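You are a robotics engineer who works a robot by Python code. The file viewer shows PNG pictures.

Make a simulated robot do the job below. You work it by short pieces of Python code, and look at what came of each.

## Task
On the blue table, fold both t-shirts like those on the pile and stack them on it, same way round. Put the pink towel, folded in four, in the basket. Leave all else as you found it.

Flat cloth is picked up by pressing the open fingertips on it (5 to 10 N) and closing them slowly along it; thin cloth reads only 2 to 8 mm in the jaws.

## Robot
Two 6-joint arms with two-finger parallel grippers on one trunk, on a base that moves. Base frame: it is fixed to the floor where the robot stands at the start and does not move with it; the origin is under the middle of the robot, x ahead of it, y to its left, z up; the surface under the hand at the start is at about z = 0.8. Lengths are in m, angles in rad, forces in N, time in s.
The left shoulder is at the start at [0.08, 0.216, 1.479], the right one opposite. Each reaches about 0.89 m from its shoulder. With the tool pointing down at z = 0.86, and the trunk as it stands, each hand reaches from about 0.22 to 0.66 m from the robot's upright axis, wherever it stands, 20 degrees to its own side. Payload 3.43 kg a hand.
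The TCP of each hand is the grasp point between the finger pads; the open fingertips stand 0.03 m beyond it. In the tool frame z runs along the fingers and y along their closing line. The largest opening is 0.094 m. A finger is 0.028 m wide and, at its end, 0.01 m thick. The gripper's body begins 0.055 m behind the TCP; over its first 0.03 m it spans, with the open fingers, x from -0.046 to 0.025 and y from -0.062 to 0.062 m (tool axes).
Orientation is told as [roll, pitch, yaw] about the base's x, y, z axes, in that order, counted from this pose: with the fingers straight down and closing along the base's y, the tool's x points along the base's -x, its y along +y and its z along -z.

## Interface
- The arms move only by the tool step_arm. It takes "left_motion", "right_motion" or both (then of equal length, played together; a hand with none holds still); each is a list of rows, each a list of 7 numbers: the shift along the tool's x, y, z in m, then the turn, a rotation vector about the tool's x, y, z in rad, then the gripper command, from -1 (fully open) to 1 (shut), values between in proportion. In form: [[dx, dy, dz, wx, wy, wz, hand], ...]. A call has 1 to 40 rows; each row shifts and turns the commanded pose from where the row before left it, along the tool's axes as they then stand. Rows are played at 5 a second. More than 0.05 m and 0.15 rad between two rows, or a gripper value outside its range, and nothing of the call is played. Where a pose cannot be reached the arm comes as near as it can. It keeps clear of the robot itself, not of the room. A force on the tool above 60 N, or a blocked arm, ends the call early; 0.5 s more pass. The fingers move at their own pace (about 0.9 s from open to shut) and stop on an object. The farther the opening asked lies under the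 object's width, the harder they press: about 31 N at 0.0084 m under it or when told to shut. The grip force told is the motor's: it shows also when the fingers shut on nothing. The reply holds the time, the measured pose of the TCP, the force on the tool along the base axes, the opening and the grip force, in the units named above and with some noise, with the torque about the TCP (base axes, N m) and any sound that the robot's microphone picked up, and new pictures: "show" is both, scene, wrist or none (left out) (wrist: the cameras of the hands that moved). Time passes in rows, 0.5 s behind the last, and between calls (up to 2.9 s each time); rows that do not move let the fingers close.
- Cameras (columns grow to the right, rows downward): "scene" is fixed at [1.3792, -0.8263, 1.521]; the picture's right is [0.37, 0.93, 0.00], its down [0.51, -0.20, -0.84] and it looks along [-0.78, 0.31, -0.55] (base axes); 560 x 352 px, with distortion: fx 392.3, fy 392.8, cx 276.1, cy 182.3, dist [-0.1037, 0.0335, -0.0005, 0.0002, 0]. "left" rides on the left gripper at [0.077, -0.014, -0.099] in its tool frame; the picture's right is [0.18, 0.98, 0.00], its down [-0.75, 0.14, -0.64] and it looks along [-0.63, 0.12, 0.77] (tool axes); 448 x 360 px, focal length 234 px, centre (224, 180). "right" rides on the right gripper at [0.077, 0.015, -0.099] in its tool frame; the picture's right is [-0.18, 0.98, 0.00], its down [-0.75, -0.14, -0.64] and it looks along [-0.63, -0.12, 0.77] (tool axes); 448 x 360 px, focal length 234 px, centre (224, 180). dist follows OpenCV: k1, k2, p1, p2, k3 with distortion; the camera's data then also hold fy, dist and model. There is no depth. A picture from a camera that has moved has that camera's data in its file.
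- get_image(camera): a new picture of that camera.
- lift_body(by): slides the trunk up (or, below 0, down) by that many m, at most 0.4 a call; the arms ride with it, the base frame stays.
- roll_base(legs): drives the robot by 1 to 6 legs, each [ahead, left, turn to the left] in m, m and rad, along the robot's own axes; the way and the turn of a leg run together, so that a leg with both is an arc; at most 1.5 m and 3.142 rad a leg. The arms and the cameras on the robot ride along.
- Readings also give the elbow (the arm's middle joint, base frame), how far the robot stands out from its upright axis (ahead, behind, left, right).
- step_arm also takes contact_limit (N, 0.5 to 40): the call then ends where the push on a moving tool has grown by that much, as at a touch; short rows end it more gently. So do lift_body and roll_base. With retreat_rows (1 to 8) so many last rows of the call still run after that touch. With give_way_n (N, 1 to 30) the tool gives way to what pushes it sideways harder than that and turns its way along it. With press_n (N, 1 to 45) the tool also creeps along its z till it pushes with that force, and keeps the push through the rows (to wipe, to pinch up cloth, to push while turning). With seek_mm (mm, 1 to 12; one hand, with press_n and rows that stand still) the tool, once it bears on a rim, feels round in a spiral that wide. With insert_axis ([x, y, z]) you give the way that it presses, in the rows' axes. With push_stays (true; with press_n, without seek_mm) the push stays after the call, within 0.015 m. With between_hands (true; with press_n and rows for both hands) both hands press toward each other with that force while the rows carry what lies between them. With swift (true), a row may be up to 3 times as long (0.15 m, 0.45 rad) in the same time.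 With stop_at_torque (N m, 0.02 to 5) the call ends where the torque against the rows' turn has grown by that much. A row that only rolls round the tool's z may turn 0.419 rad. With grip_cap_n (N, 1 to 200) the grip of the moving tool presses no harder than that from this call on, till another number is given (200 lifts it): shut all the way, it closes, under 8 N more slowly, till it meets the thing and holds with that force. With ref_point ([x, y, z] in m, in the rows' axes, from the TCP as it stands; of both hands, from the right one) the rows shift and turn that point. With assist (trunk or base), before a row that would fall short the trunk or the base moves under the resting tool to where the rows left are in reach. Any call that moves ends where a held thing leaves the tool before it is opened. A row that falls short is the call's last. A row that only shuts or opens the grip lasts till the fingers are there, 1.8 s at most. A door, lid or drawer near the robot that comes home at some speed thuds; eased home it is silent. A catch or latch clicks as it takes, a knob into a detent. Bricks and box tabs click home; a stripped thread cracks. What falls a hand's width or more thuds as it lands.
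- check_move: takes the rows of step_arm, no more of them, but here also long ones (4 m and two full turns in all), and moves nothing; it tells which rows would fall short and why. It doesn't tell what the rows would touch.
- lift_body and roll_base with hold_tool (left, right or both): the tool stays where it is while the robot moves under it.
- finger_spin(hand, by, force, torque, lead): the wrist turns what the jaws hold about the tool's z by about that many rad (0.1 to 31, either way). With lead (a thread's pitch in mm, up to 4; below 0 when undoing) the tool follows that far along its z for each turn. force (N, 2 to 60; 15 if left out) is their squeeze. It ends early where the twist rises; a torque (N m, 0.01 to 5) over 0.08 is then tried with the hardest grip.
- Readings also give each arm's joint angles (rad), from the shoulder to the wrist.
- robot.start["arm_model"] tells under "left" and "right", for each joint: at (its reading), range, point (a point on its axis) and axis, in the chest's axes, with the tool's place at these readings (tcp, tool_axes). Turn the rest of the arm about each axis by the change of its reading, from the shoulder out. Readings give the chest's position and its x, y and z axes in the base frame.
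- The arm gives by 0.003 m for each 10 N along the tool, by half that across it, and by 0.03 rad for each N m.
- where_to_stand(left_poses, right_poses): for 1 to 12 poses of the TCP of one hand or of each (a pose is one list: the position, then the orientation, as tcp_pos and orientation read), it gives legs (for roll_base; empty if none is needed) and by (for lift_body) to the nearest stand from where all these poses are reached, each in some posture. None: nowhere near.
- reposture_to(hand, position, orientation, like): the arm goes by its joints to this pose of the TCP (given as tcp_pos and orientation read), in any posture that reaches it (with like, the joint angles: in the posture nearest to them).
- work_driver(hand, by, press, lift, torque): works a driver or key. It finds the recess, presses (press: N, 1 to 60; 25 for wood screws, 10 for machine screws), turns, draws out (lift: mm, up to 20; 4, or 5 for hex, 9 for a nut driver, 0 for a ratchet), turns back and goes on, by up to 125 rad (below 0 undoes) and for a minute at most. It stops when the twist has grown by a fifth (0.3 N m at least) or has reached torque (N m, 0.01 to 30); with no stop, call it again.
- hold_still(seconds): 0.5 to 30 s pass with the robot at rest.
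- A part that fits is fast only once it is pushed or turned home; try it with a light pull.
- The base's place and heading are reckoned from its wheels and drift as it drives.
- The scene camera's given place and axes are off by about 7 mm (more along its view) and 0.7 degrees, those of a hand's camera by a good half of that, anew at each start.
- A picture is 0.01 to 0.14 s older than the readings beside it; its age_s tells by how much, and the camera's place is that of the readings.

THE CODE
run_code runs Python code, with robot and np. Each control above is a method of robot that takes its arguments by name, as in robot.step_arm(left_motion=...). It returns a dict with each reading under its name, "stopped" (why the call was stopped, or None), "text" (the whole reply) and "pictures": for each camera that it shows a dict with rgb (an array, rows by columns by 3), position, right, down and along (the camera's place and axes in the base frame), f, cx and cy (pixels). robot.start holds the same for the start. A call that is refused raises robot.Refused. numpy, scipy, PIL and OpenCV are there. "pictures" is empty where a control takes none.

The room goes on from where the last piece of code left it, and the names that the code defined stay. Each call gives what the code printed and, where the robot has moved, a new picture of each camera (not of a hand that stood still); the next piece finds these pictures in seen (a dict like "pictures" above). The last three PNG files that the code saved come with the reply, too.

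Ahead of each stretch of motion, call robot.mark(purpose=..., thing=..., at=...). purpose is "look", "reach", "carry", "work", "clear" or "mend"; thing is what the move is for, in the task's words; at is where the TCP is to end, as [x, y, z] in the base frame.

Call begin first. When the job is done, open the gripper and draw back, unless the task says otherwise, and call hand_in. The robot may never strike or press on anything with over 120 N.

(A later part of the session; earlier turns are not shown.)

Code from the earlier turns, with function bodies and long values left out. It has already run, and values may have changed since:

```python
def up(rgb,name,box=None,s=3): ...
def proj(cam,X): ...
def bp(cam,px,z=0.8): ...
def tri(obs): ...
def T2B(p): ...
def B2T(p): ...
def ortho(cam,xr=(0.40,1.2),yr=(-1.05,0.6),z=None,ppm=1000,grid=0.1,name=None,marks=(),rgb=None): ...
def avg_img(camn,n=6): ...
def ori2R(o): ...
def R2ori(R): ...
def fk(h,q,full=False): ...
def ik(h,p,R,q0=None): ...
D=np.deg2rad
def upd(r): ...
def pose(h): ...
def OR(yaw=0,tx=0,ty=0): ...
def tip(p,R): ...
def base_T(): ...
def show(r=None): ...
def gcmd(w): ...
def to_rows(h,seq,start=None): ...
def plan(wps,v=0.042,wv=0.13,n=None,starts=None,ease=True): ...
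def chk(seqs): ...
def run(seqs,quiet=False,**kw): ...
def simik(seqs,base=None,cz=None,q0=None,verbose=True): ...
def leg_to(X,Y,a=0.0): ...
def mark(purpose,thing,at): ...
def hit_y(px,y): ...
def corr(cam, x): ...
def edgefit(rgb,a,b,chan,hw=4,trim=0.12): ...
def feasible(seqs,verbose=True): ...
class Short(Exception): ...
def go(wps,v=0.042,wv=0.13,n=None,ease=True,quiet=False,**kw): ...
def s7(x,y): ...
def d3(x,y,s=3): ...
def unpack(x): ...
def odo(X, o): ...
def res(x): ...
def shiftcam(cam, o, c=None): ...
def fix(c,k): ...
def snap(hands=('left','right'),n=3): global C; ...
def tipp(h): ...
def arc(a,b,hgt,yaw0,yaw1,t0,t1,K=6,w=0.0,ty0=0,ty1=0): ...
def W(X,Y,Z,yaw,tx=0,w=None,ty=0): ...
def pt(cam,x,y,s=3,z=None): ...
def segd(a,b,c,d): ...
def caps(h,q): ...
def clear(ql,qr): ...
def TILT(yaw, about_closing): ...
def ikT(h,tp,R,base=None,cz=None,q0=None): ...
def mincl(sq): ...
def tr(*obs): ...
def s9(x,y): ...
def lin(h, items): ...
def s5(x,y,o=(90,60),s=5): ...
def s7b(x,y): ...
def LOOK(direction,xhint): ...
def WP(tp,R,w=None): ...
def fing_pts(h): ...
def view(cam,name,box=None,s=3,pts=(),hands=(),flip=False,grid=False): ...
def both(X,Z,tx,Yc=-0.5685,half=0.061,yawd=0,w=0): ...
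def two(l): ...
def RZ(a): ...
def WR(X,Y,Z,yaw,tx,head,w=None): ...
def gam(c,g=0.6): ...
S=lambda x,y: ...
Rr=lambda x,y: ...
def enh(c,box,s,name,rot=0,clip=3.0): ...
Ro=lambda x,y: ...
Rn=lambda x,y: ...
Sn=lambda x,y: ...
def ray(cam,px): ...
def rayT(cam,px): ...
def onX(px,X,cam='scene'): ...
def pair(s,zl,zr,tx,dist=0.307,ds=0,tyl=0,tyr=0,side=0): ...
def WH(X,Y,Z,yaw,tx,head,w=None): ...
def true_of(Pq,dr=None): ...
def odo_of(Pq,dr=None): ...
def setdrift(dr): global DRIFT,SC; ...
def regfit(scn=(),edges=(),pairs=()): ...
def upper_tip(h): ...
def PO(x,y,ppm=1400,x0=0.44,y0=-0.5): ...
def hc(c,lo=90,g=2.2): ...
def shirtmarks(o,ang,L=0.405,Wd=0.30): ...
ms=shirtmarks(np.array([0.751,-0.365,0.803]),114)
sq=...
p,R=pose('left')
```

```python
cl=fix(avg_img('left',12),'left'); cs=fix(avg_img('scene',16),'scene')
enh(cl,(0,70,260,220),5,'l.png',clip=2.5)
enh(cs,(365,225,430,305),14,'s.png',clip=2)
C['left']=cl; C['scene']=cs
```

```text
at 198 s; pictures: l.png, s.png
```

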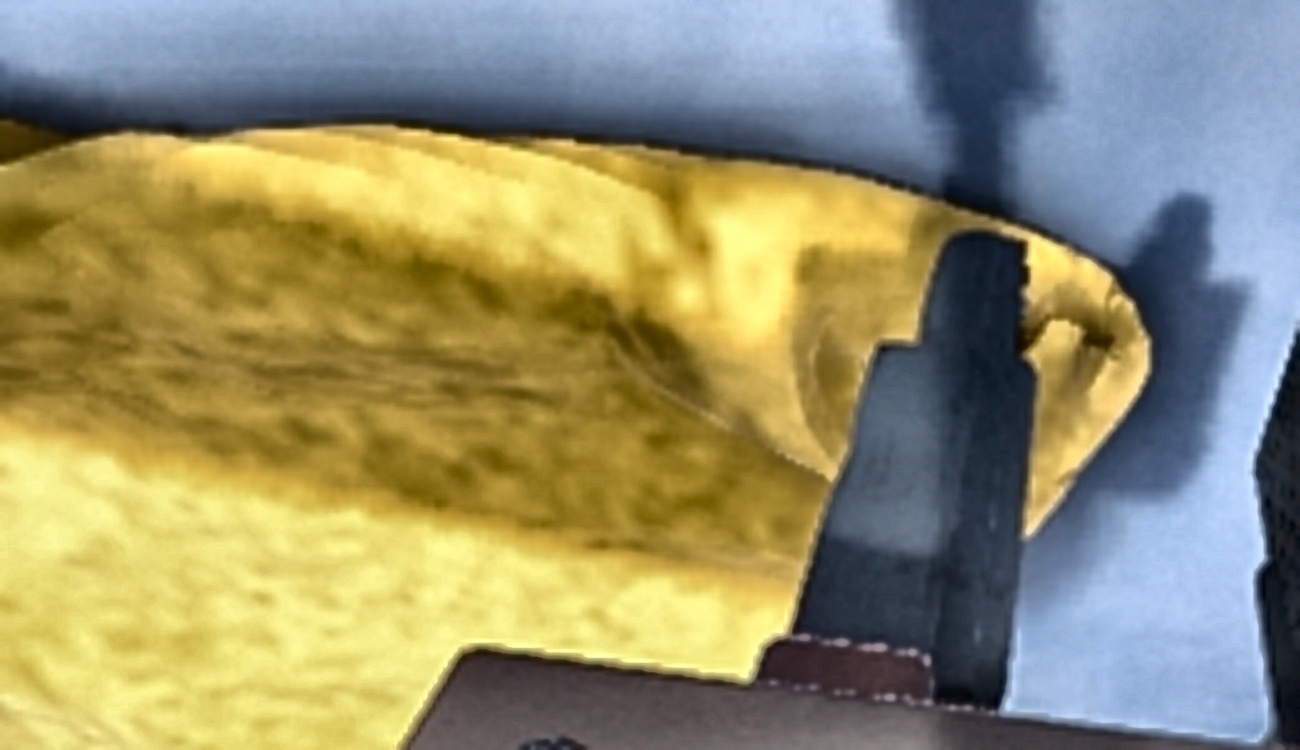

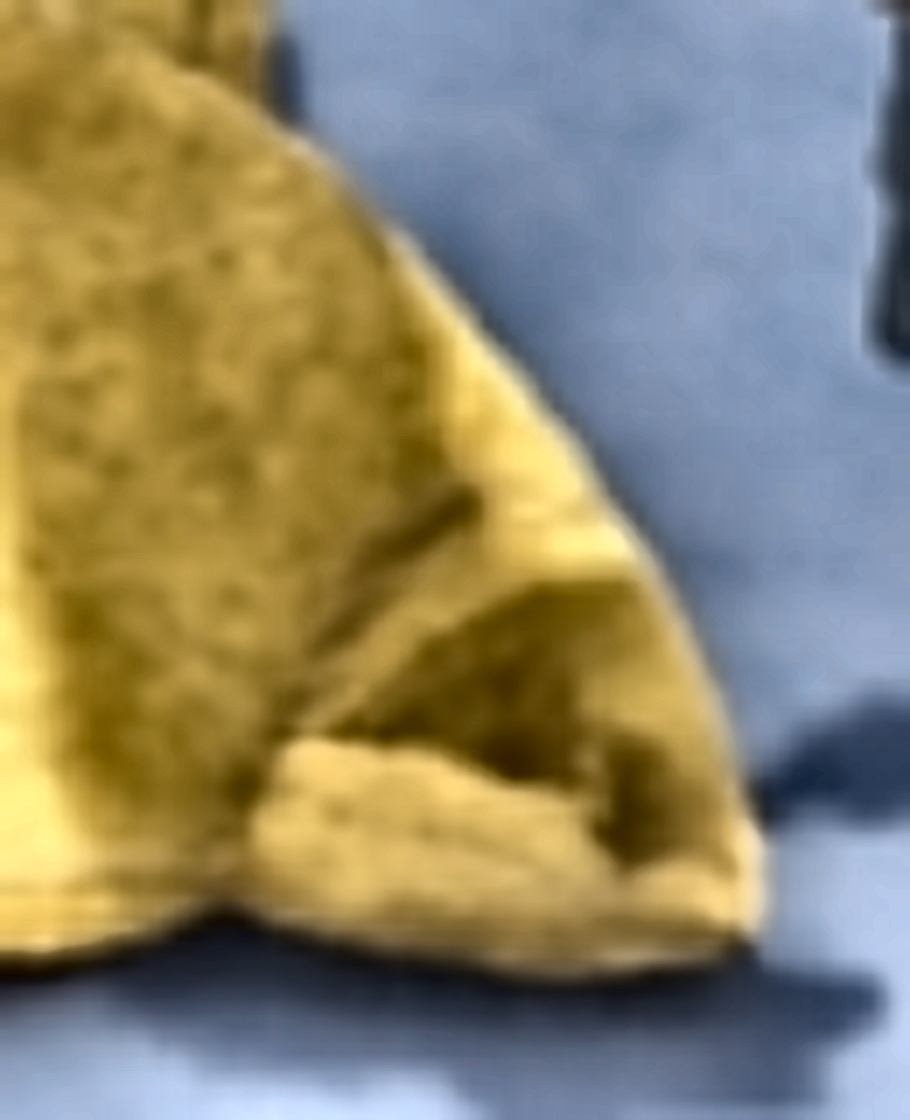

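```python
Sx=lambda x,y:('scene',(365+x/14,225+y/14)); Lx=lambda x,y:('left',(x/5,70+y/5))
print('flap end',tr(Sx(590,805),Lx(1060,325)))
print('tip',tr(Sx(755,930),Lx(1148,360)),tr(Sx(755,830),Lx(1130,295)))
print('seam',tr(Sx(470,495),Lx(610,315)),tr(Sx(470,495),Lx(680,200)))
print('ridge',tr(Sx(300,140),Lx(120,132)))
for z in(0.81,0.825,0.84): print(z,[B2T(bp(C['scene'],Sx(*p)[1],z)).round(3) for p in [(290,745),(430,755),(590,805),(240,900),(570,975)]])
ortho(hc(C['left'],g=1.5),name='l.png',xr=(0.7,1.03),yr=(-0.15,0.18),ppm=3000,grid=0.05,z=0.82)
ortho(hc(C['scene'],g=1.5),name='o.png',xr=(0.7,1.03),yr=(-0.15,0.18),ppm=3000,grid=0.05,z=0.82)
```

```text
flap end (array([0.9395, 0.0483, 0.8151]), array([0.0087, 0.0087]))
tip (array([0.9647, 0.0576, 0.8205]), array([0.002, 0.002])) (array([0.9508, 0.0674, 0.8239]), array([0.004, 0.004]))
seam (array([0.8616, 0.0398, 0.8226]), array([0.0027, 0.0027])) (array([0.8616, 0.0508, 0.8103]), array([0.0089, 0.0089]))
ridge (array([0.7737, 0.0405, 0.8182]), array([0.0091, 0.0091]))
0.81 [array([ 0.911, -0.003,  0.81 ]), array([0.914, 0.021, 0.81 ]), array([0.928, 0.045, 0.81 ]), array([ 0.945, -0.021,  0.81 ]), array([0.965, 0.03 , 0.81 ])]
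0.825 [array([ 0.924, -0.009,  0.825]), array([0.928, 0.014, 0.825]), array([0.941, 0.038, 0.825]), array([ 0.958, -0.027,  0.825]), array([0.977, 0.023, 0.825])]
0.84 [array([ 0.938, -0.015,  0.84 ]), array([0.942, 0.007, 0.84 ]), array([0.955, 0.031, 0.84 ]), array([ 0.971, -0.032,  0.84 ]), array([0.99 , 0.016, 0.84 ])]
at 198 s; pictures: l.png, o.png
```

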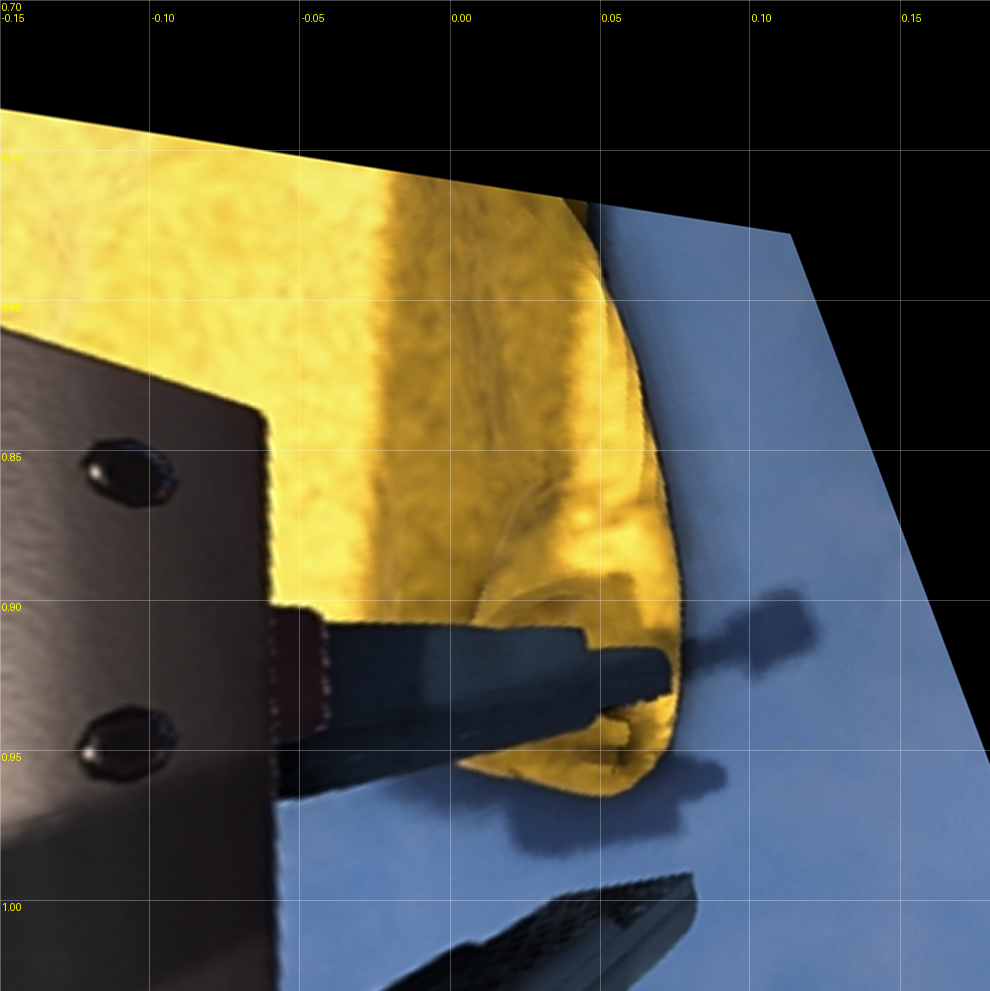

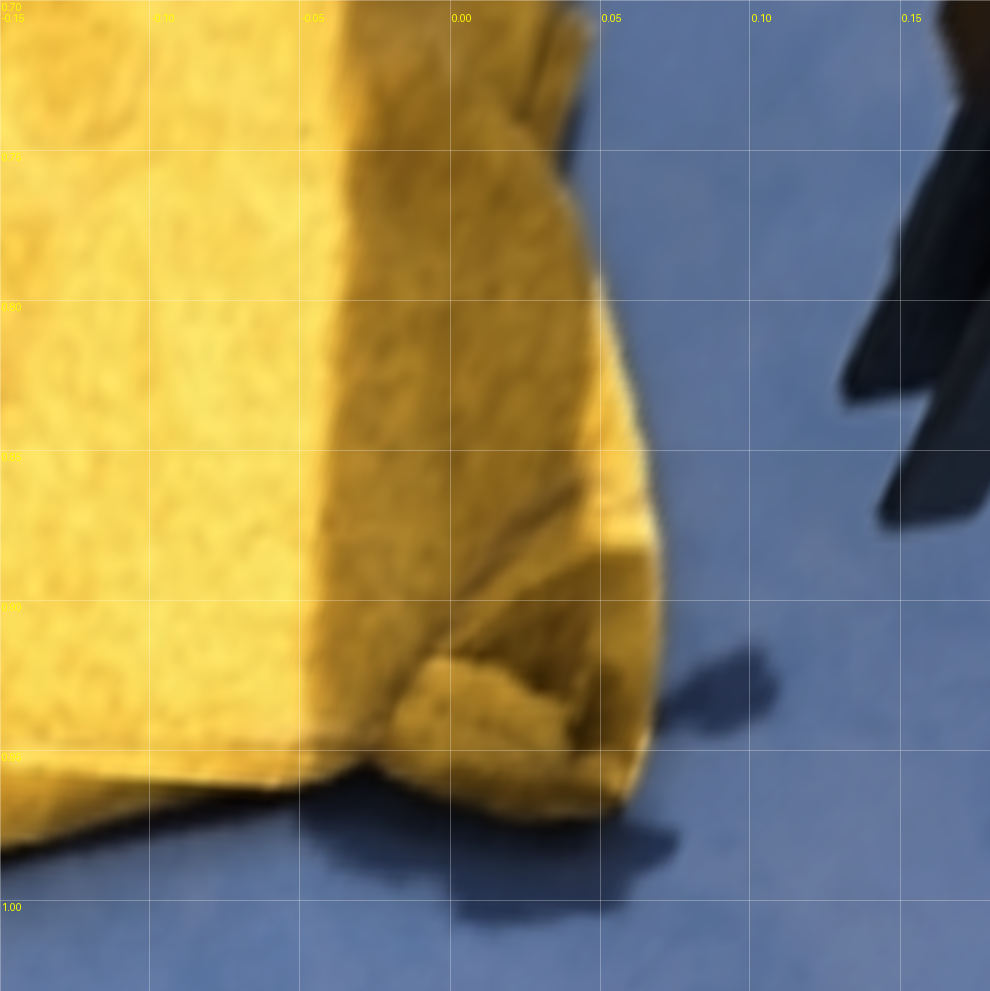

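```python
sq=plan({'left':[WH(0.94,0.04,0.85,-90,4,-12,0.064)]},0.03,0.13)
print(len(sq['left']),feasible(sq)); simik(sq)
mark('reach','yellow t-shirt cuff',(0.955,0.04,0.835))
if feasible(sq): run(sq)
snap(hands=('left',),n=6)
cl=fix(avg_img('left',8),'left'); C['left']=cl
enh(cl,(60,50,340,230),4.5,'l.png',clip=2.0)
ortho(C['left'],name='o.png',xr=(0.8,1.03),yr=(-0.08,0.13),ppm=4000,grid=0.02,z=0.815)
```

```text
5 True
left n 5 maxerr 0.0000 at 2 maxdq [0.03 0.02 0.08 0.01 0.04 0.08] qmin [ 0.01  0.46  1.13 -0.02 -1.71 -1.71] qmax [ 0.09  0.53  1.37  0.01 -1.6  -1.47]
left tcp [0.9379 0.0399 0.8798] tip [0.94   0.0395 0.8499] z [ 0.07 -0.02 -1.  ] y [ 0.97 -0.21  0.07] F [ 1.7 -0.6 -1. ] w 0.0644 g 0.0 q [ 0.01  0.53  0.    1.14  0.01 -1.6  -1.71]
right tcp [ 0.9794 -0.267   0.849 ] tip [ 1.0025 -0.2603  0.831 ] z [ 0.77  0.22 -0.6 ] y [-0.58 -0.17 -0.8 ] F [-0.1 -1.7 -0.2] w 0.0026 g 31.1 q [-0.16  0.35  0.    1.08  0.33 -0.53 -1.98]
t 199.5 base [ 0.2932 -0.1305 -0.078 ] chest z 1.3845 stopped None
>> ["left joints allow a turn about the tool's z of: [1.222, -4.712]"]
at 200 s; pictures: scene, left, l.png, o.png
```

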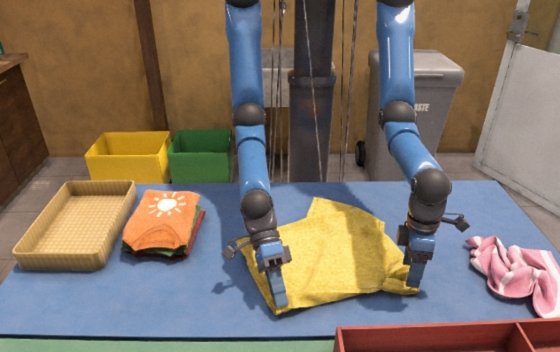

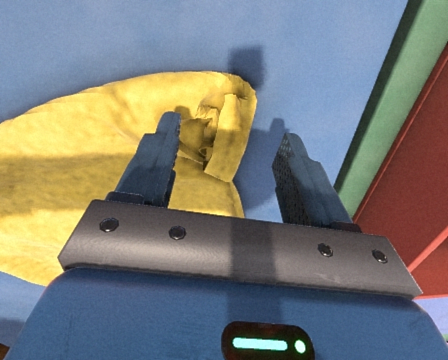

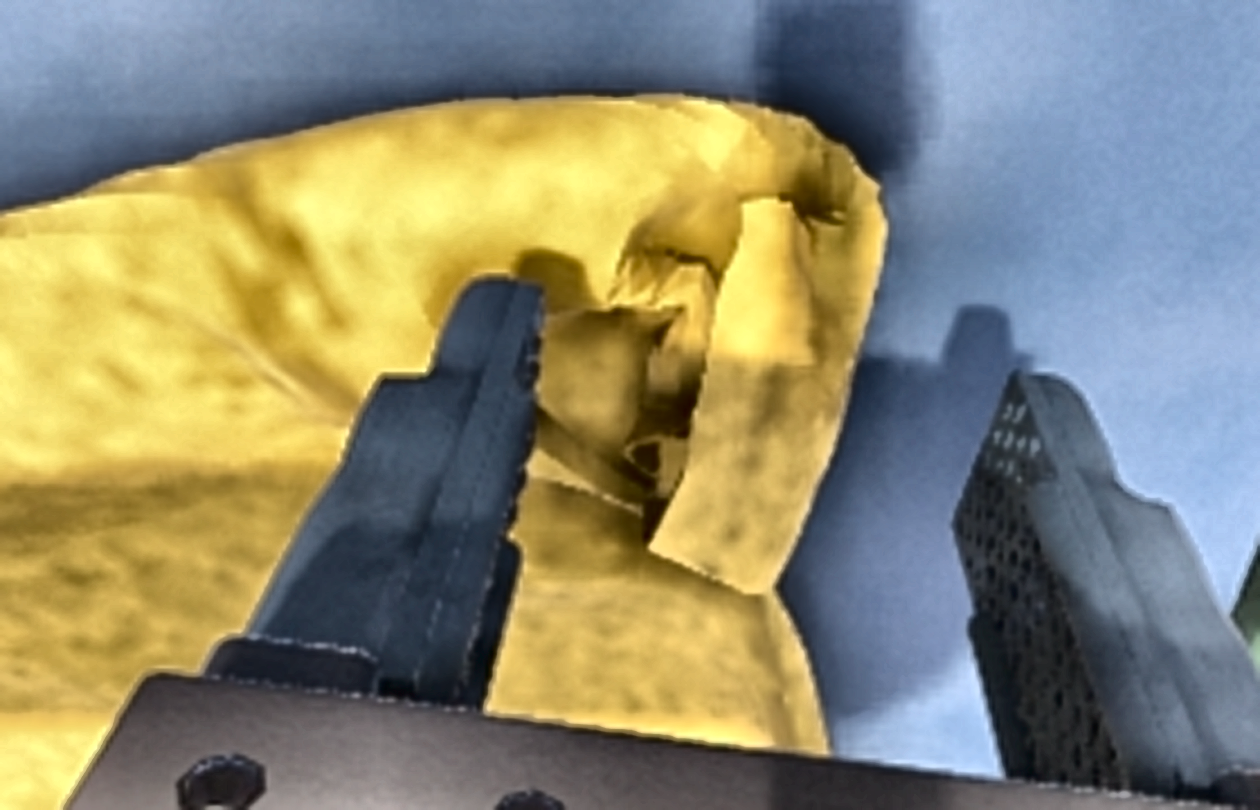

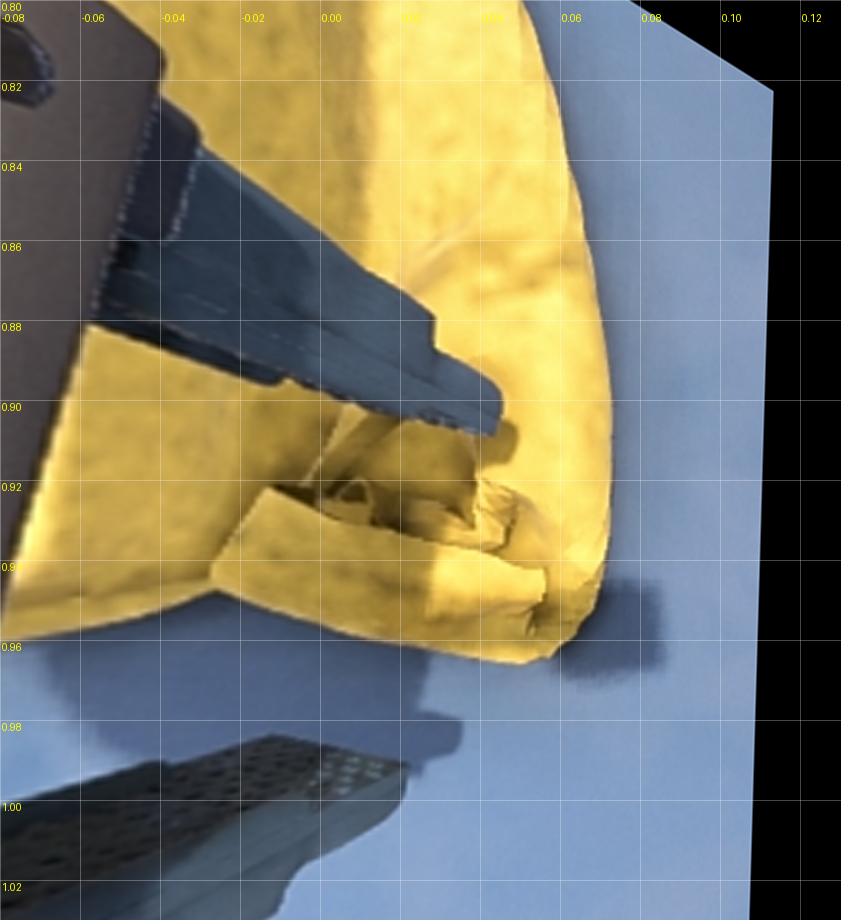

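```python
Lx=lambda x,y:('left',(60+x/4.5,50+y/4.5)); Sx=lambda x,y:(cs,(365+x/14,225+y/14))
print('lowcorner',tr(Lx(650,547),Sx(290,745)))
print('armpit',tr(Lx(778,590),Sx(235,905)))
print('upcorner',tr(Lx(745,203),Sx(600,805)),tr(Lx(790,203),Sx(620,870)))
print('tip',tr(Lx(885,215),Sx(750,940)))
print('crumple',tr(Lx(700,268),Sx(592,750)))
for Pq in ([0.935,0.03,0.825],[0.935,0.03,0.835]): print(proj(C['left'],T2B(Pq)),(proj(cs,T2B(Pq))-[365,225])*14)
```

```text
lowcorner (array([ 0.9222, -0.0077,  0.8221]), array([0.0004, 0.0004]))
armpit (array([ 0.949 , -0.0247,  0.8157]), array([0.0016, 0.0016]))
upcorner (array([0.9381, 0.0493, 0.8143]), array([0.0074, 0.0074])) (array([0.9472, 0.049 , 0.8101]), array([0.0054, 0.0054]))
tip (array([0.9658, 0.0563, 0.8197]), array([0.0023, 0.0023]))
crumple (array([0.9319, 0.0454, 0.8234]), array([0.0045, 0.0045]))
[[217.00704868 134.40804137]] [[532.7528673  779.74078759]]
[[217.66047095 141.42275733]] [[543.49764383 737.9606896 ]]
at 200 s; pictures: none, as the robot has not moved
```

```python
sq=plan({'left':[WH(0.9505,0.032,0.835,-90,0,-14,0.037),WH(0.951,0.031,0.812,-90,0,-14,0.037)]},0.015,0.13)
print(len(sq['left']),feasible(sq)); simik(sq)
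if feasible(sq): run(sq)
cl=fix(avg_img('left',6),'left'); C['left']=cl
enh(cl,(60,50,340,230),4.5,'l.png',clip=2.0)
```

```text
5 True
left n 5 maxerr 0.0000 at 0 maxdq [0.01 0.06 0.14 0.01 0.04 0.01] qmin [-0.01  0.57  0.78 -0.   -1.58 -1.73] qmax [ 0.01  0.66  1.06  0.01 -1.45 -1.72]
left tcp [0.9508 0.0312 0.8419] tip [0.9508 0.0312 0.8119] z [-0.  0. -1.] y [ 0.97 -0.24 -0.  ] F [ 0.9  0.7 -1.7] w 0.0373 g 0.0 q [-0.01  0.66  0.    0.79  0.   -1.45 -1.73]
right tcp [ 0.9796 -0.267   0.8489] tip [ 1.0026 -0.2603  0.8309] z [ 0.77  0.22 -0.6 ] y [-0.58 -0.17 -0.8 ] F [-0.2 -1.9  0. ] w 0.0026 g 30.7 q [-0.16  0.35  0.    1.08  0.33 -0.53 -1.98]
t 200.9 base [ 0.2932 -0.1305 -0.078 ] chest z 1.3845 stopped None
>> ["left joints allow a turn about the tool's z of: [1.222, -4.712]"]
at 201 s; pictures: scene, left, l.png
```

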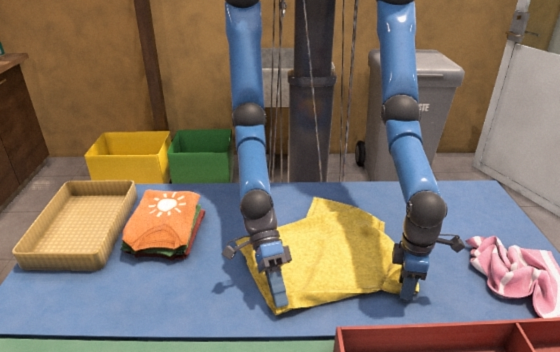

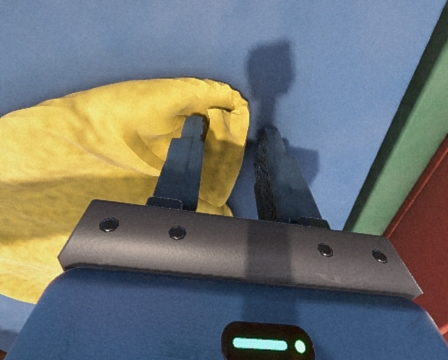

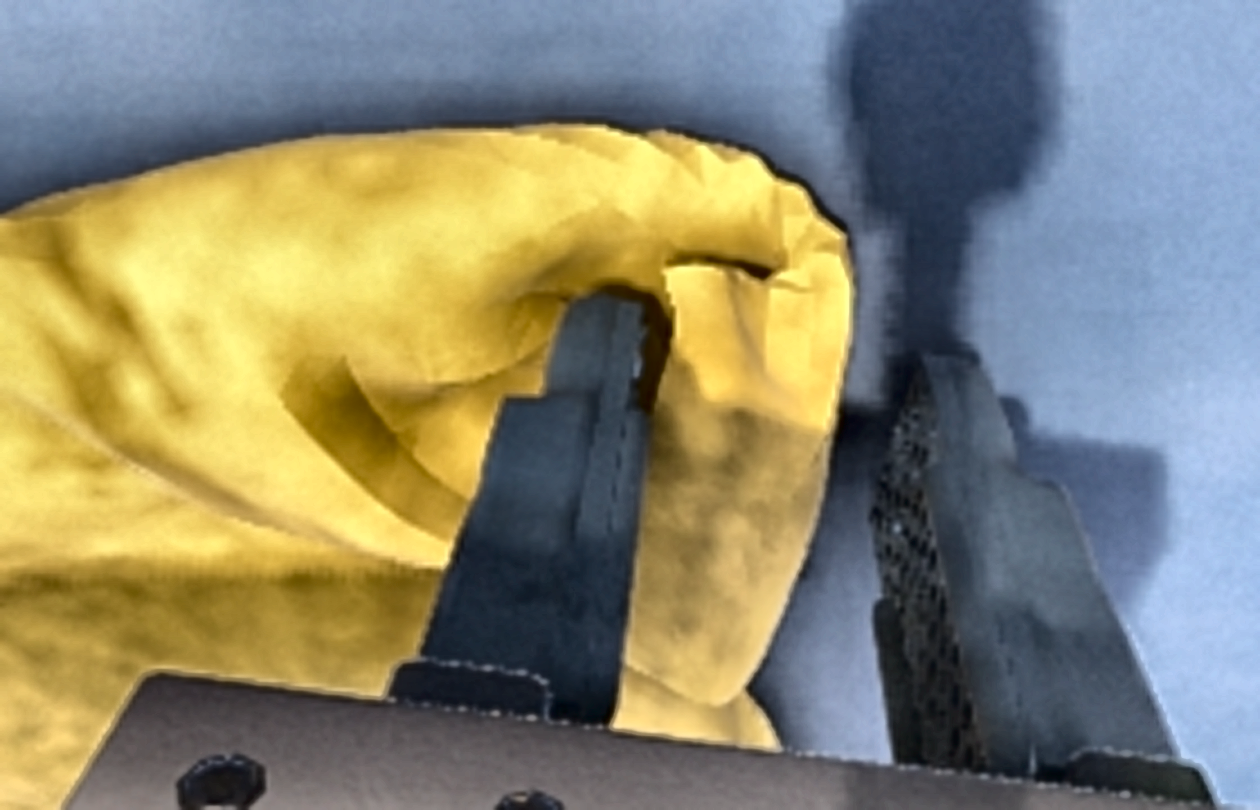

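```python
sq={'left':[WH(0.953,0.0305,0.812,-90,0,-14,0.029),WH(0.956,0.030,0.812,-90,1,-14,0.02),WH(0.959,0.029,0.813,-90,2,-14,0.011),WH(0.961,0.0285,0.813,-90,2,-14,0.0)]}
sq['left']+= [sq['left'][-1]]*3
if feasible(sq): run(sq)
cl=fix(avg_img('left',4),'left'); C['left']=cl
enh(cl,(60,50,340,230),4.5,'l.png',clip=2.0)
```

```text
left tcp [0.9592 0.0286 0.8433] tip [0.9603 0.0284 0.8133] z [ 0.04 -0.01 -1.  ] y [ 0.97 -0.24  0.04] F [ 0.5 -0.3 -3.2] w 0.004 g 8.2 q [-0.01  0.66  0.    0.79  0.01 -1.42 -1.73]
right tcp [ 0.9793 -0.2669  0.8492] tip [ 1.0023 -0.2602  0.8312] z [ 0.77  0.22 -0.6 ] y [-0.58 -0.17 -0.8 ] F [ 0.2 -2.1  0. ] w 0.0026 g 30.9 q [-0.16  0.35  0.    1.08  0.33 -0.53 -1.98]
t 202.3 base [ 0.2932 -0.1305 -0.078 ] chest z 1.3845 stopped None
>> ["left joints allow a turn about the tool's z of: [1.222, -4.712]"]
at 202 s; pictures: scene, left, l.png
```

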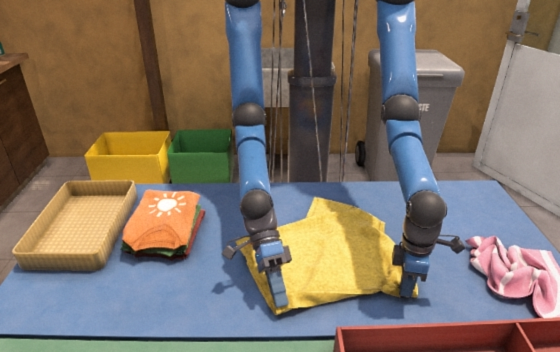

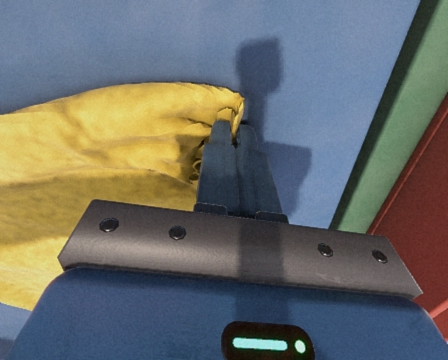

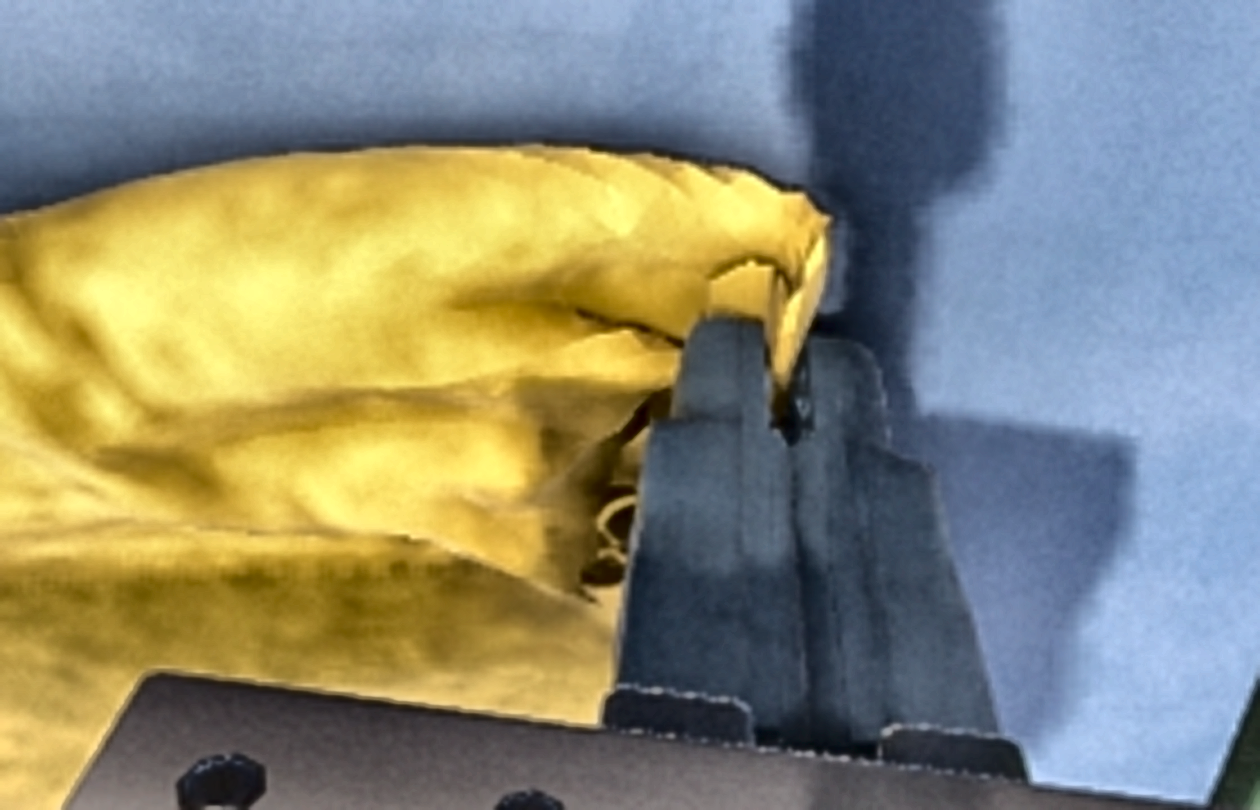

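```python
wl=[WH(0.93,0.032,0.90,-90,15,-6,0),WH(0.85,0.04,0.995,-90,35,2,0),WH(0.765,0.042,1.06,-90,50,6,0)]
wr=[WH(0.965,-0.258,0.905,90,53,13,0),WH(0.885,-0.252,0.99,90,53,9,0),WH(0.80,-0.25,1.055,90,53,6,0)]
sq=plan({'left':wl,'right':wr},0.035,0.13)
print(len(sq['left']),feasible(sq)); simik(sq); print(mincl(sq))
mark('mend','yellow t-shirt shoulder',(0.75,0.04,1.08))
if feasible(sq): run(sq)
```

```text
11 True
left n 11 maxerr 0.0027 at 10 maxdq [0.04 0.11 0.27 0.06 0.09 0.05] qmin [-0.2  -0.25  0.98 -0.29 -1.65 -1.7 ] qmax [-0.    0.59  2.56  0.01 -1.47 -1.29]
right n 11 maxerr 0.0000 at 4 maxdq [0.03 0.06 0.17 0.08 0.1  0.1 ] qmin [-0.39 -0.09  1.17 -0.17 -1.36 -1.91] qmax [-0.17  0.32  2.36  0.27 -0.58 -1.41]
(np.float64(0.2028142167884598), 'fore2', 'fore2', 10)
left tcp [0.7441 0.0394 1.0789] tip [0.7668 0.0419 1.0595] z [ 0.76  0.08 -0.65] y [0.64 0.07 0.76] F [ 1.3  0.3 -3. ] w 0.004 g 7.5 q [-0.21 -0.25  0.    2.56 -0.3  -1.49 -1.28]
right tcp [ 0.7762 -0.2534  1.0731] tip [ 0.8    -0.2509  1.055 ] z [ 0.79  0.09 -0.6 ] y [-0.6  -0.07 -0.8 ] F [ 0.9 -0.8 -0.8] w 0.0026 g 31.4 q [-0.37 -0.1   0.    2.37 -0.15 -1.36 -1.43]
t 205.1 base [ 0.2933 -0.1306 -0.078 ] chest z 1.3845 stopped None
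>> ["left joints allow a turn about the tool's z of: [1.571, -4.189]", "right joints allow a turn about the tool's z of: [4.363, -1.571]"]
at 205 s; pictures: scene, right, left
```

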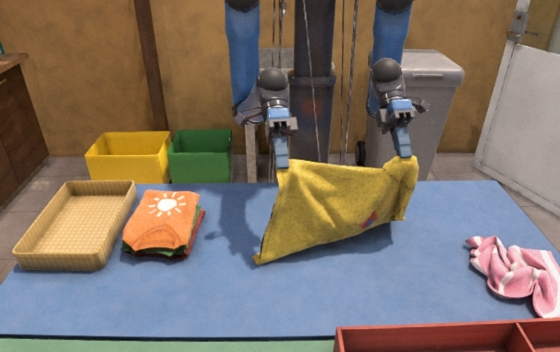

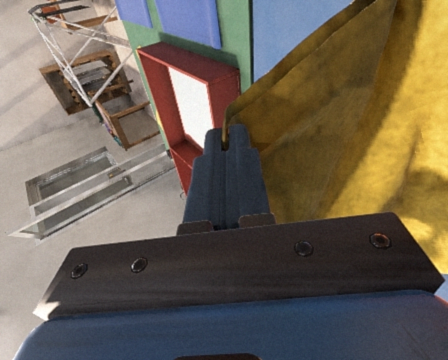

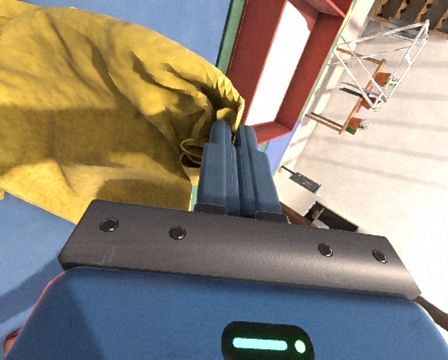

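```python
snap(n=6)
view('scene','s.png',box=(220,90,450,290),s=5.5)
enh(C['left'],(0,0,300,240),4,'l.png',clip=1.5)
```

```text
at 206 s; pictures: s.png, l.png
```

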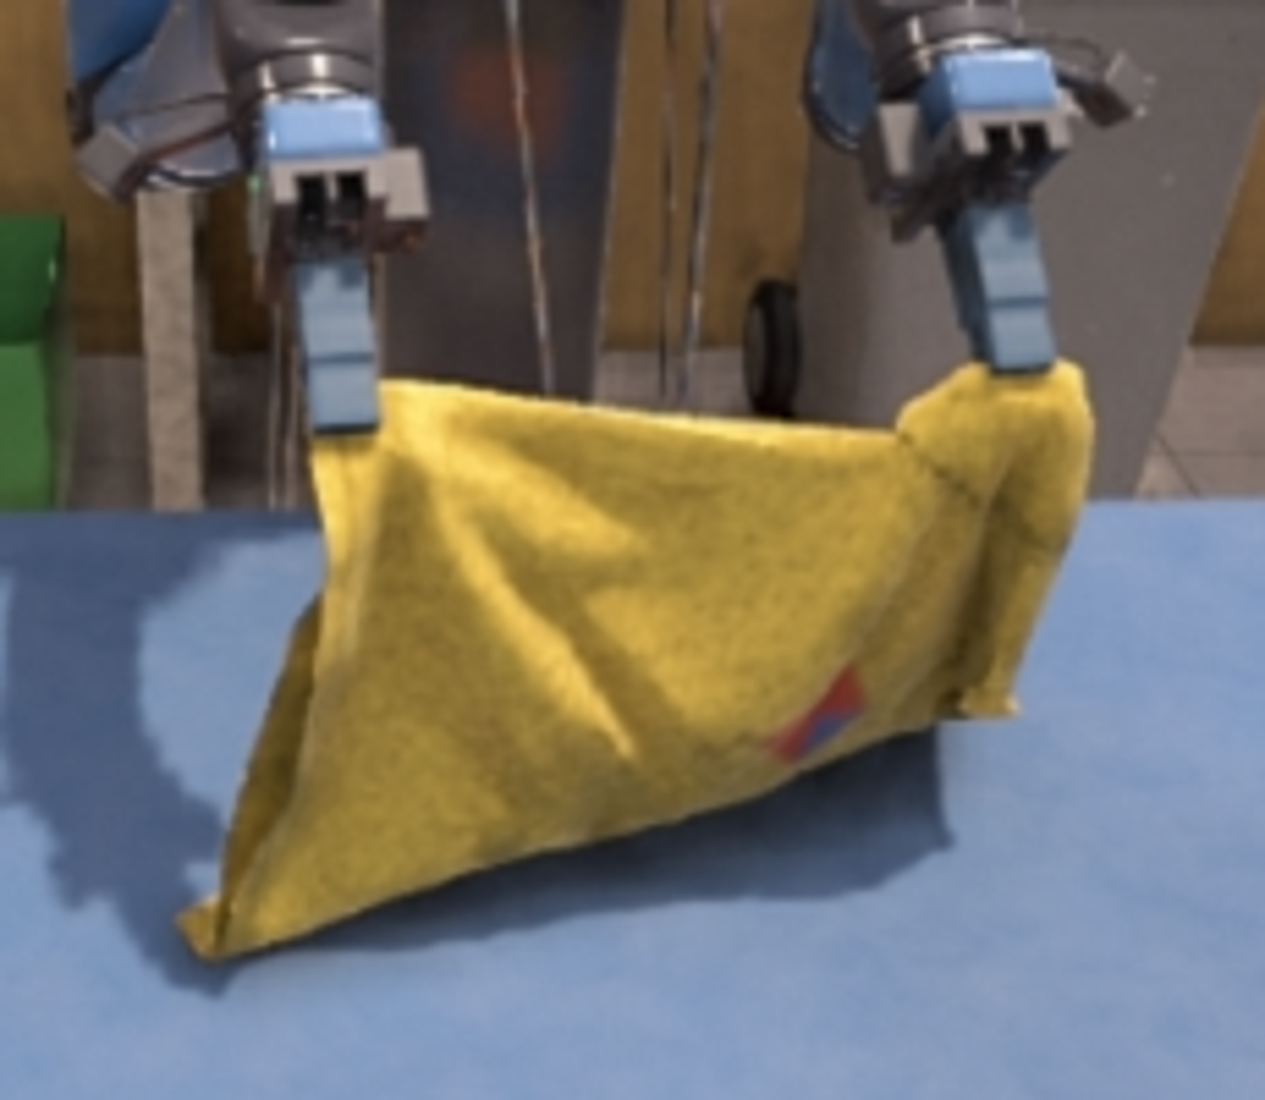

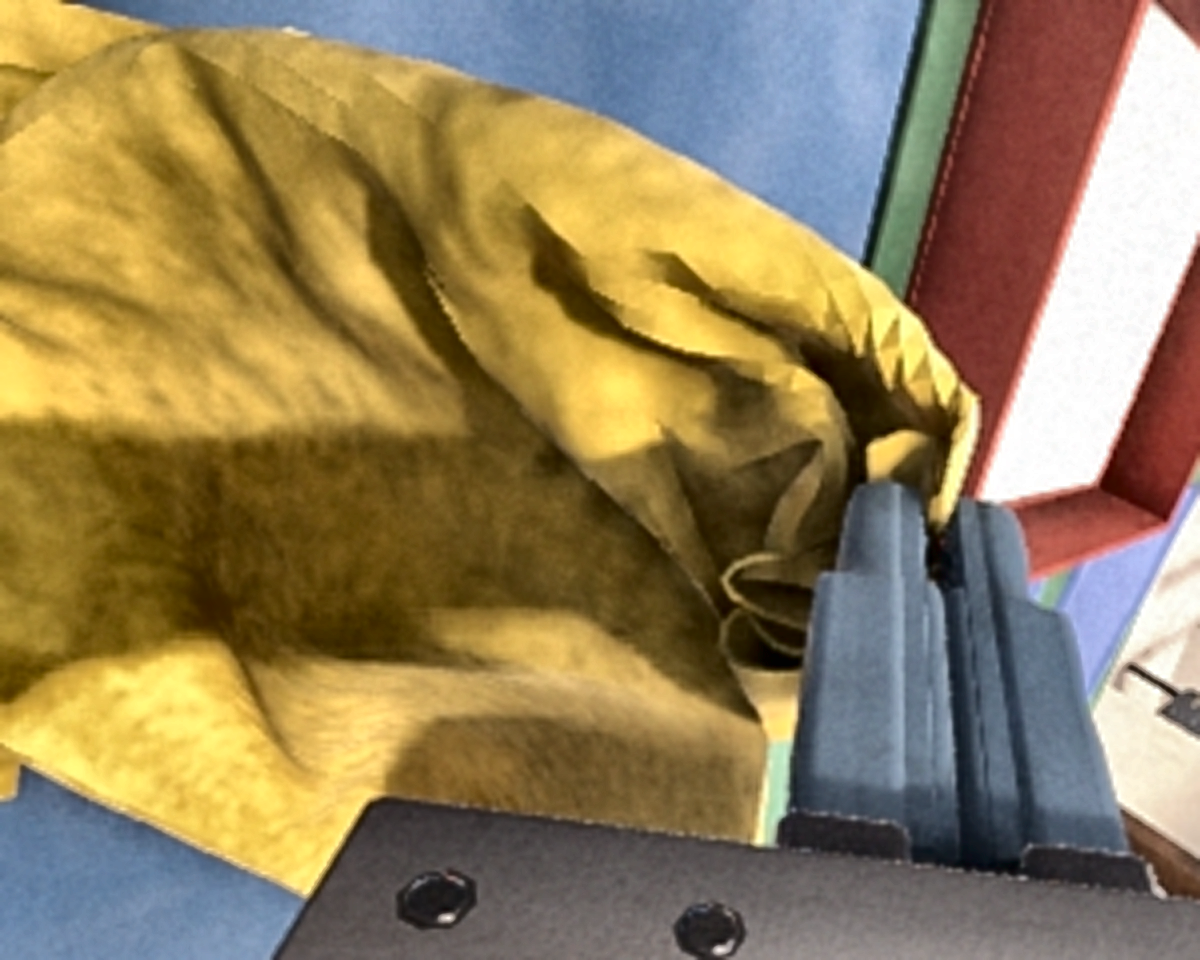

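```python
for hdg,tx in [(50,35),(45,42),(40,45)]:
    sq=plan({'left':[WH(0.765,0.038,1.03,-90,tx,hdg,0)],'right':[WH(0.795,-0.252,1.075,90,55,6,0)]},0.03,0.12)
    ok=feasible(sq); print(hdg,tx,len(sq['left']),ok); simik(sq); print(mincl(sq))
    if ok: break
if ok: run(sq)
```

```text
50 35 9 True
left n 9 maxerr 0.0116 at 8 maxdq [0.05 0.05 0.05 0.08 0.08 0.1 ] qmin [-0.38 -0.23  2.26 -0.68 -2.   -1.23] qmax [-0.23  0.05  2.55 -0.34 -1.53 -0.64]
right n 9 maxerr 0.0000 at 8 maxdq [0.   0.   0.01 0.   0.   0.  ] qmin [-0.39 -0.1   2.37 -0.17 -1.37 -1.42] qmax [-0.38 -0.09  2.42 -0.16 -1.36 -1.42]
(np.float64(0.12189635782969857), 'fore2', 'wr', 8)
left tcp [0.7527 0.0273 1.0544] tip [0.7654 0.04   1.0304] z [ 0.43  0.42 -0.8 ] y [0.55 0.58 0.6 ] F [ 0.9 -2.8 -1.9] w 0.004 g 7.9 q [-0.4   0.05  0.    2.29 -0.68 -2.01 -0.69]
right tcp [ 0.7701 -0.2539  1.0922] tip [ 0.7945 -0.2514  1.0749] z [ 0.81  0.08 -0.58] y [-0.57 -0.06 -0.82] F [-0.3 -0.1 -1.2] w 0.0026 g 30.8 q [-0.38 -0.1   0.    2.42 -0.17 -1.38 -1.42]
t 208.6 base [ 0.2932 -0.1305 -0.078 ] chest z 1.3845 stopped None
>> ["left joints allow a turn about the tool's z of: [2.269, -3.665]", "right joints allow a turn about the tool's z of: [4.363, -1.571]"]
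at 209 s; pictures: scene, right, left
```

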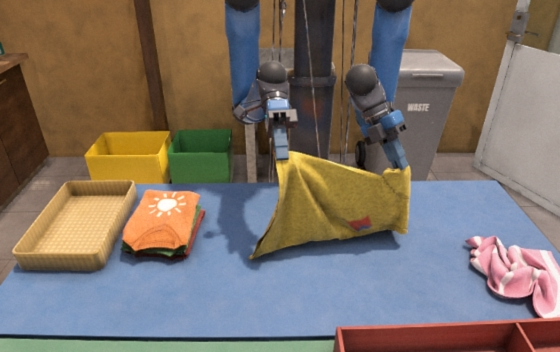

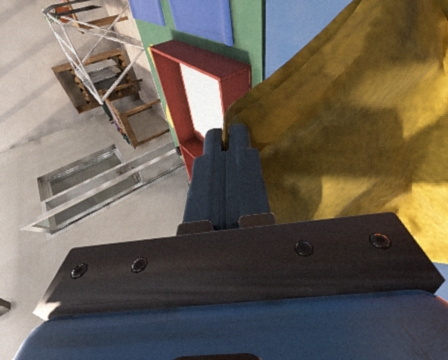

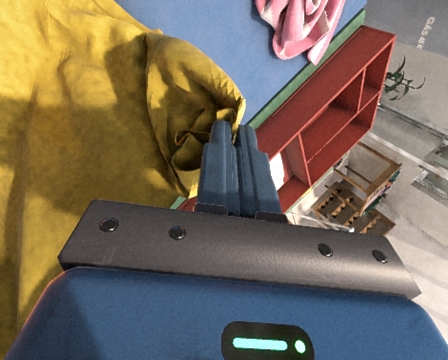

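```python
snap(n=6)
view('scene','s.png',box=(220,90,450,290),s=5.5)
enh(C['left'],(0,0,330,240),3.6,'l.png',clip=1.5)
```

```text
at 209 s; pictures: s.png, l.png
```

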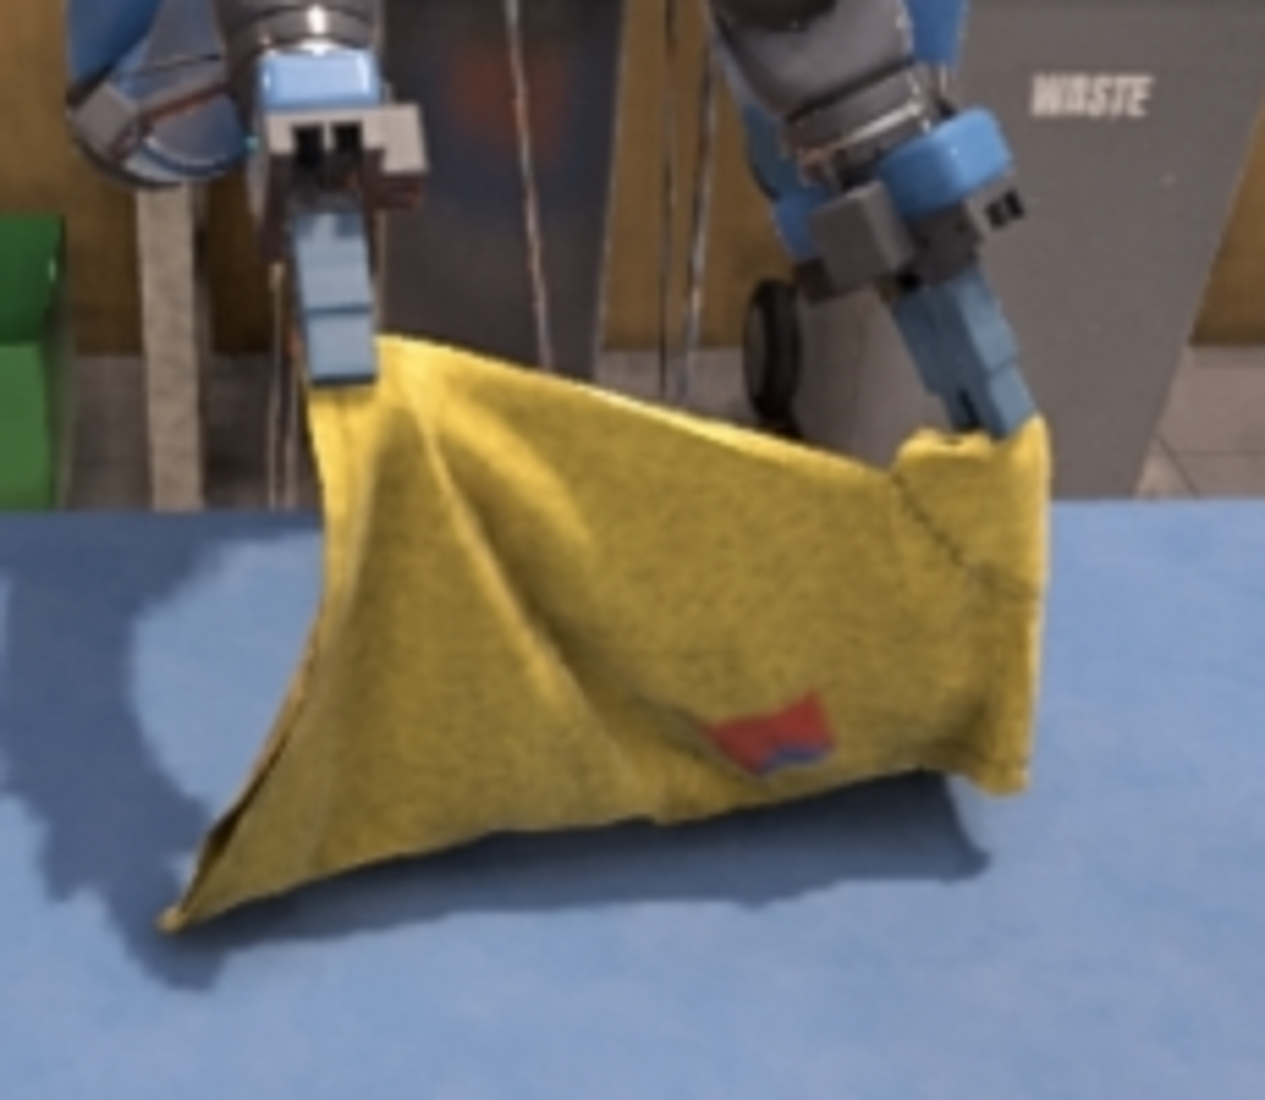

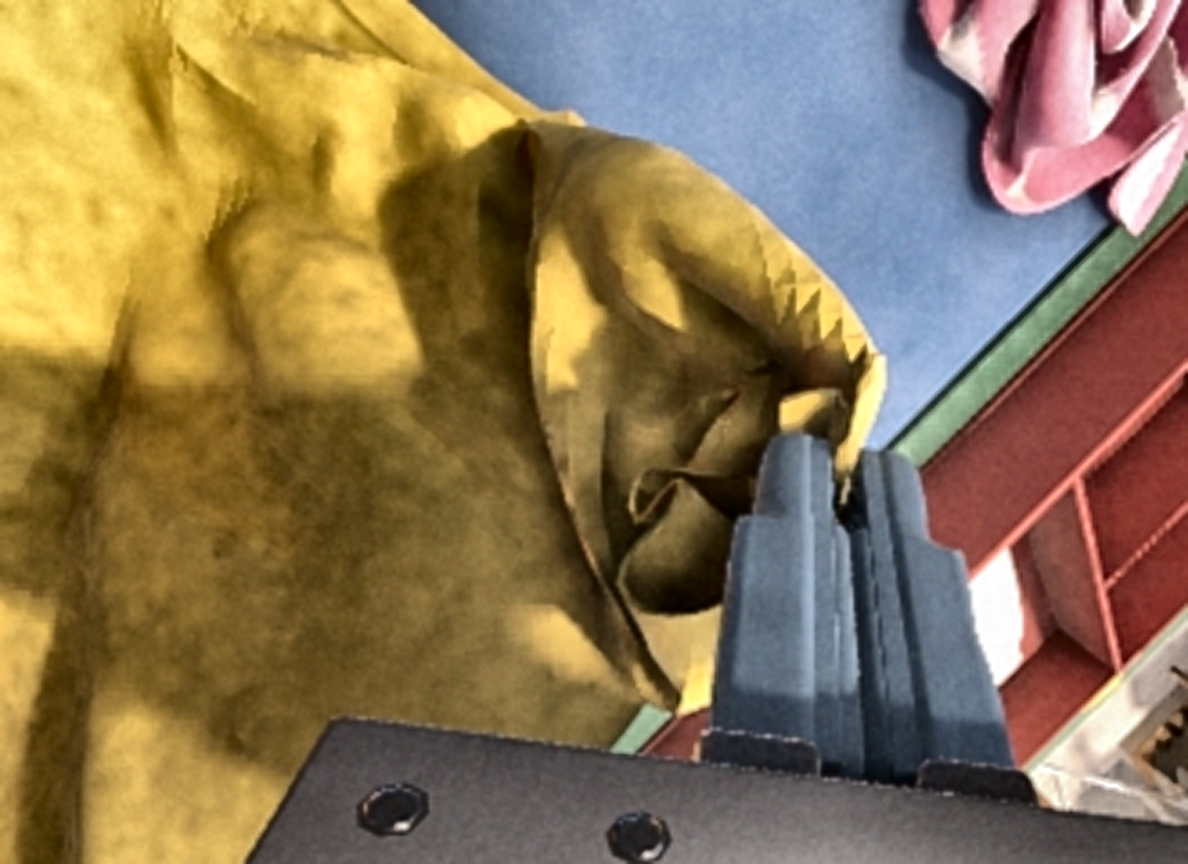

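```python
def WT(X,Y,Z,yaw,tx,ty,head,w=0): return WP([X,Y,Z],RZ(head)@OR(yaw,tx,ty),w)
wl=[WT(0.795,0.034,0.985,-90,30,5,46),WT(0.845,0.031,0.935,-90,24,14,36),WT(0.895,0.032,0.885,-90,18,22,24),WT(0.94,0.034,0.84,-90,14,26,14)]
wr=[WH(0.82,-0.255,1.045,90,55,7,0),WH(0.87,-0.258,0.99,90,54,10,0),WH(0.93,-0.26,0.92,90,52,15,0),WH(0.992,-0.26,0.845,90,48,20,0)]
sq=plan({'left':wl,'right':wr},0.03,0.12)
print(len(sq['left']),feasible(sq)); simik(sq); print(mincl(sq))
if feasible(sq): run(sq)
```

```text
13 True
left n 13 maxerr 0.0018 at 1 maxdq [0.03 0.05 0.13 0.05 0.06 0.05] qmin [-0.37  0.07  0.92 -0.65 -2.   -1.01] qmax [-0.21  0.58  2.23 -0.5  -1.53 -0.67]
right n 13 maxerr 0.0000 at 8 maxdq [0.03 0.06 0.14 0.05 0.06 0.07] qmin [-0.38 -0.09  1.17 -0.16 -1.35 -2.  ] qmax [-0.15  0.35  2.39  0.32 -0.72 -1.42]
(np.float64(0.11726805954575317), 'fore2', 'body', 3)
left tcp [0.9367 0.0182 0.8656] tip [0.9402 0.0325 0.8395] z [ 0.12  0.48 -0.87] y [0.96 0.18 0.23] F [ 0.2  0.7 -0.6] w 0.0036 g 6.9 q [-0.22  0.59  0.    0.91 -0.52 -1.54 -1.  ]
right tcp [ 0.9724 -0.2672  0.8665] tip [ 0.9935 -0.2596  0.8465] z [ 0.7   0.25 -0.67] y [-0.63 -0.23 -0.75] F [-0.2 -0.4  0.8] w 0.0026 g 31.0 q [-0.14  0.34  0.    1.18  0.32 -0.73 -2.01]
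t 211.9 base [ 0.2932 -0.1305 -0.078 ] chest z 1.3845 stopped None
>> ["left joints allow a turn about the tool's z of: [1.92, -4.014]", "right joints allow a turn about the tool's z of: [4.887, -0.873]"]
at 212 s; pictures: scene, right, left
```

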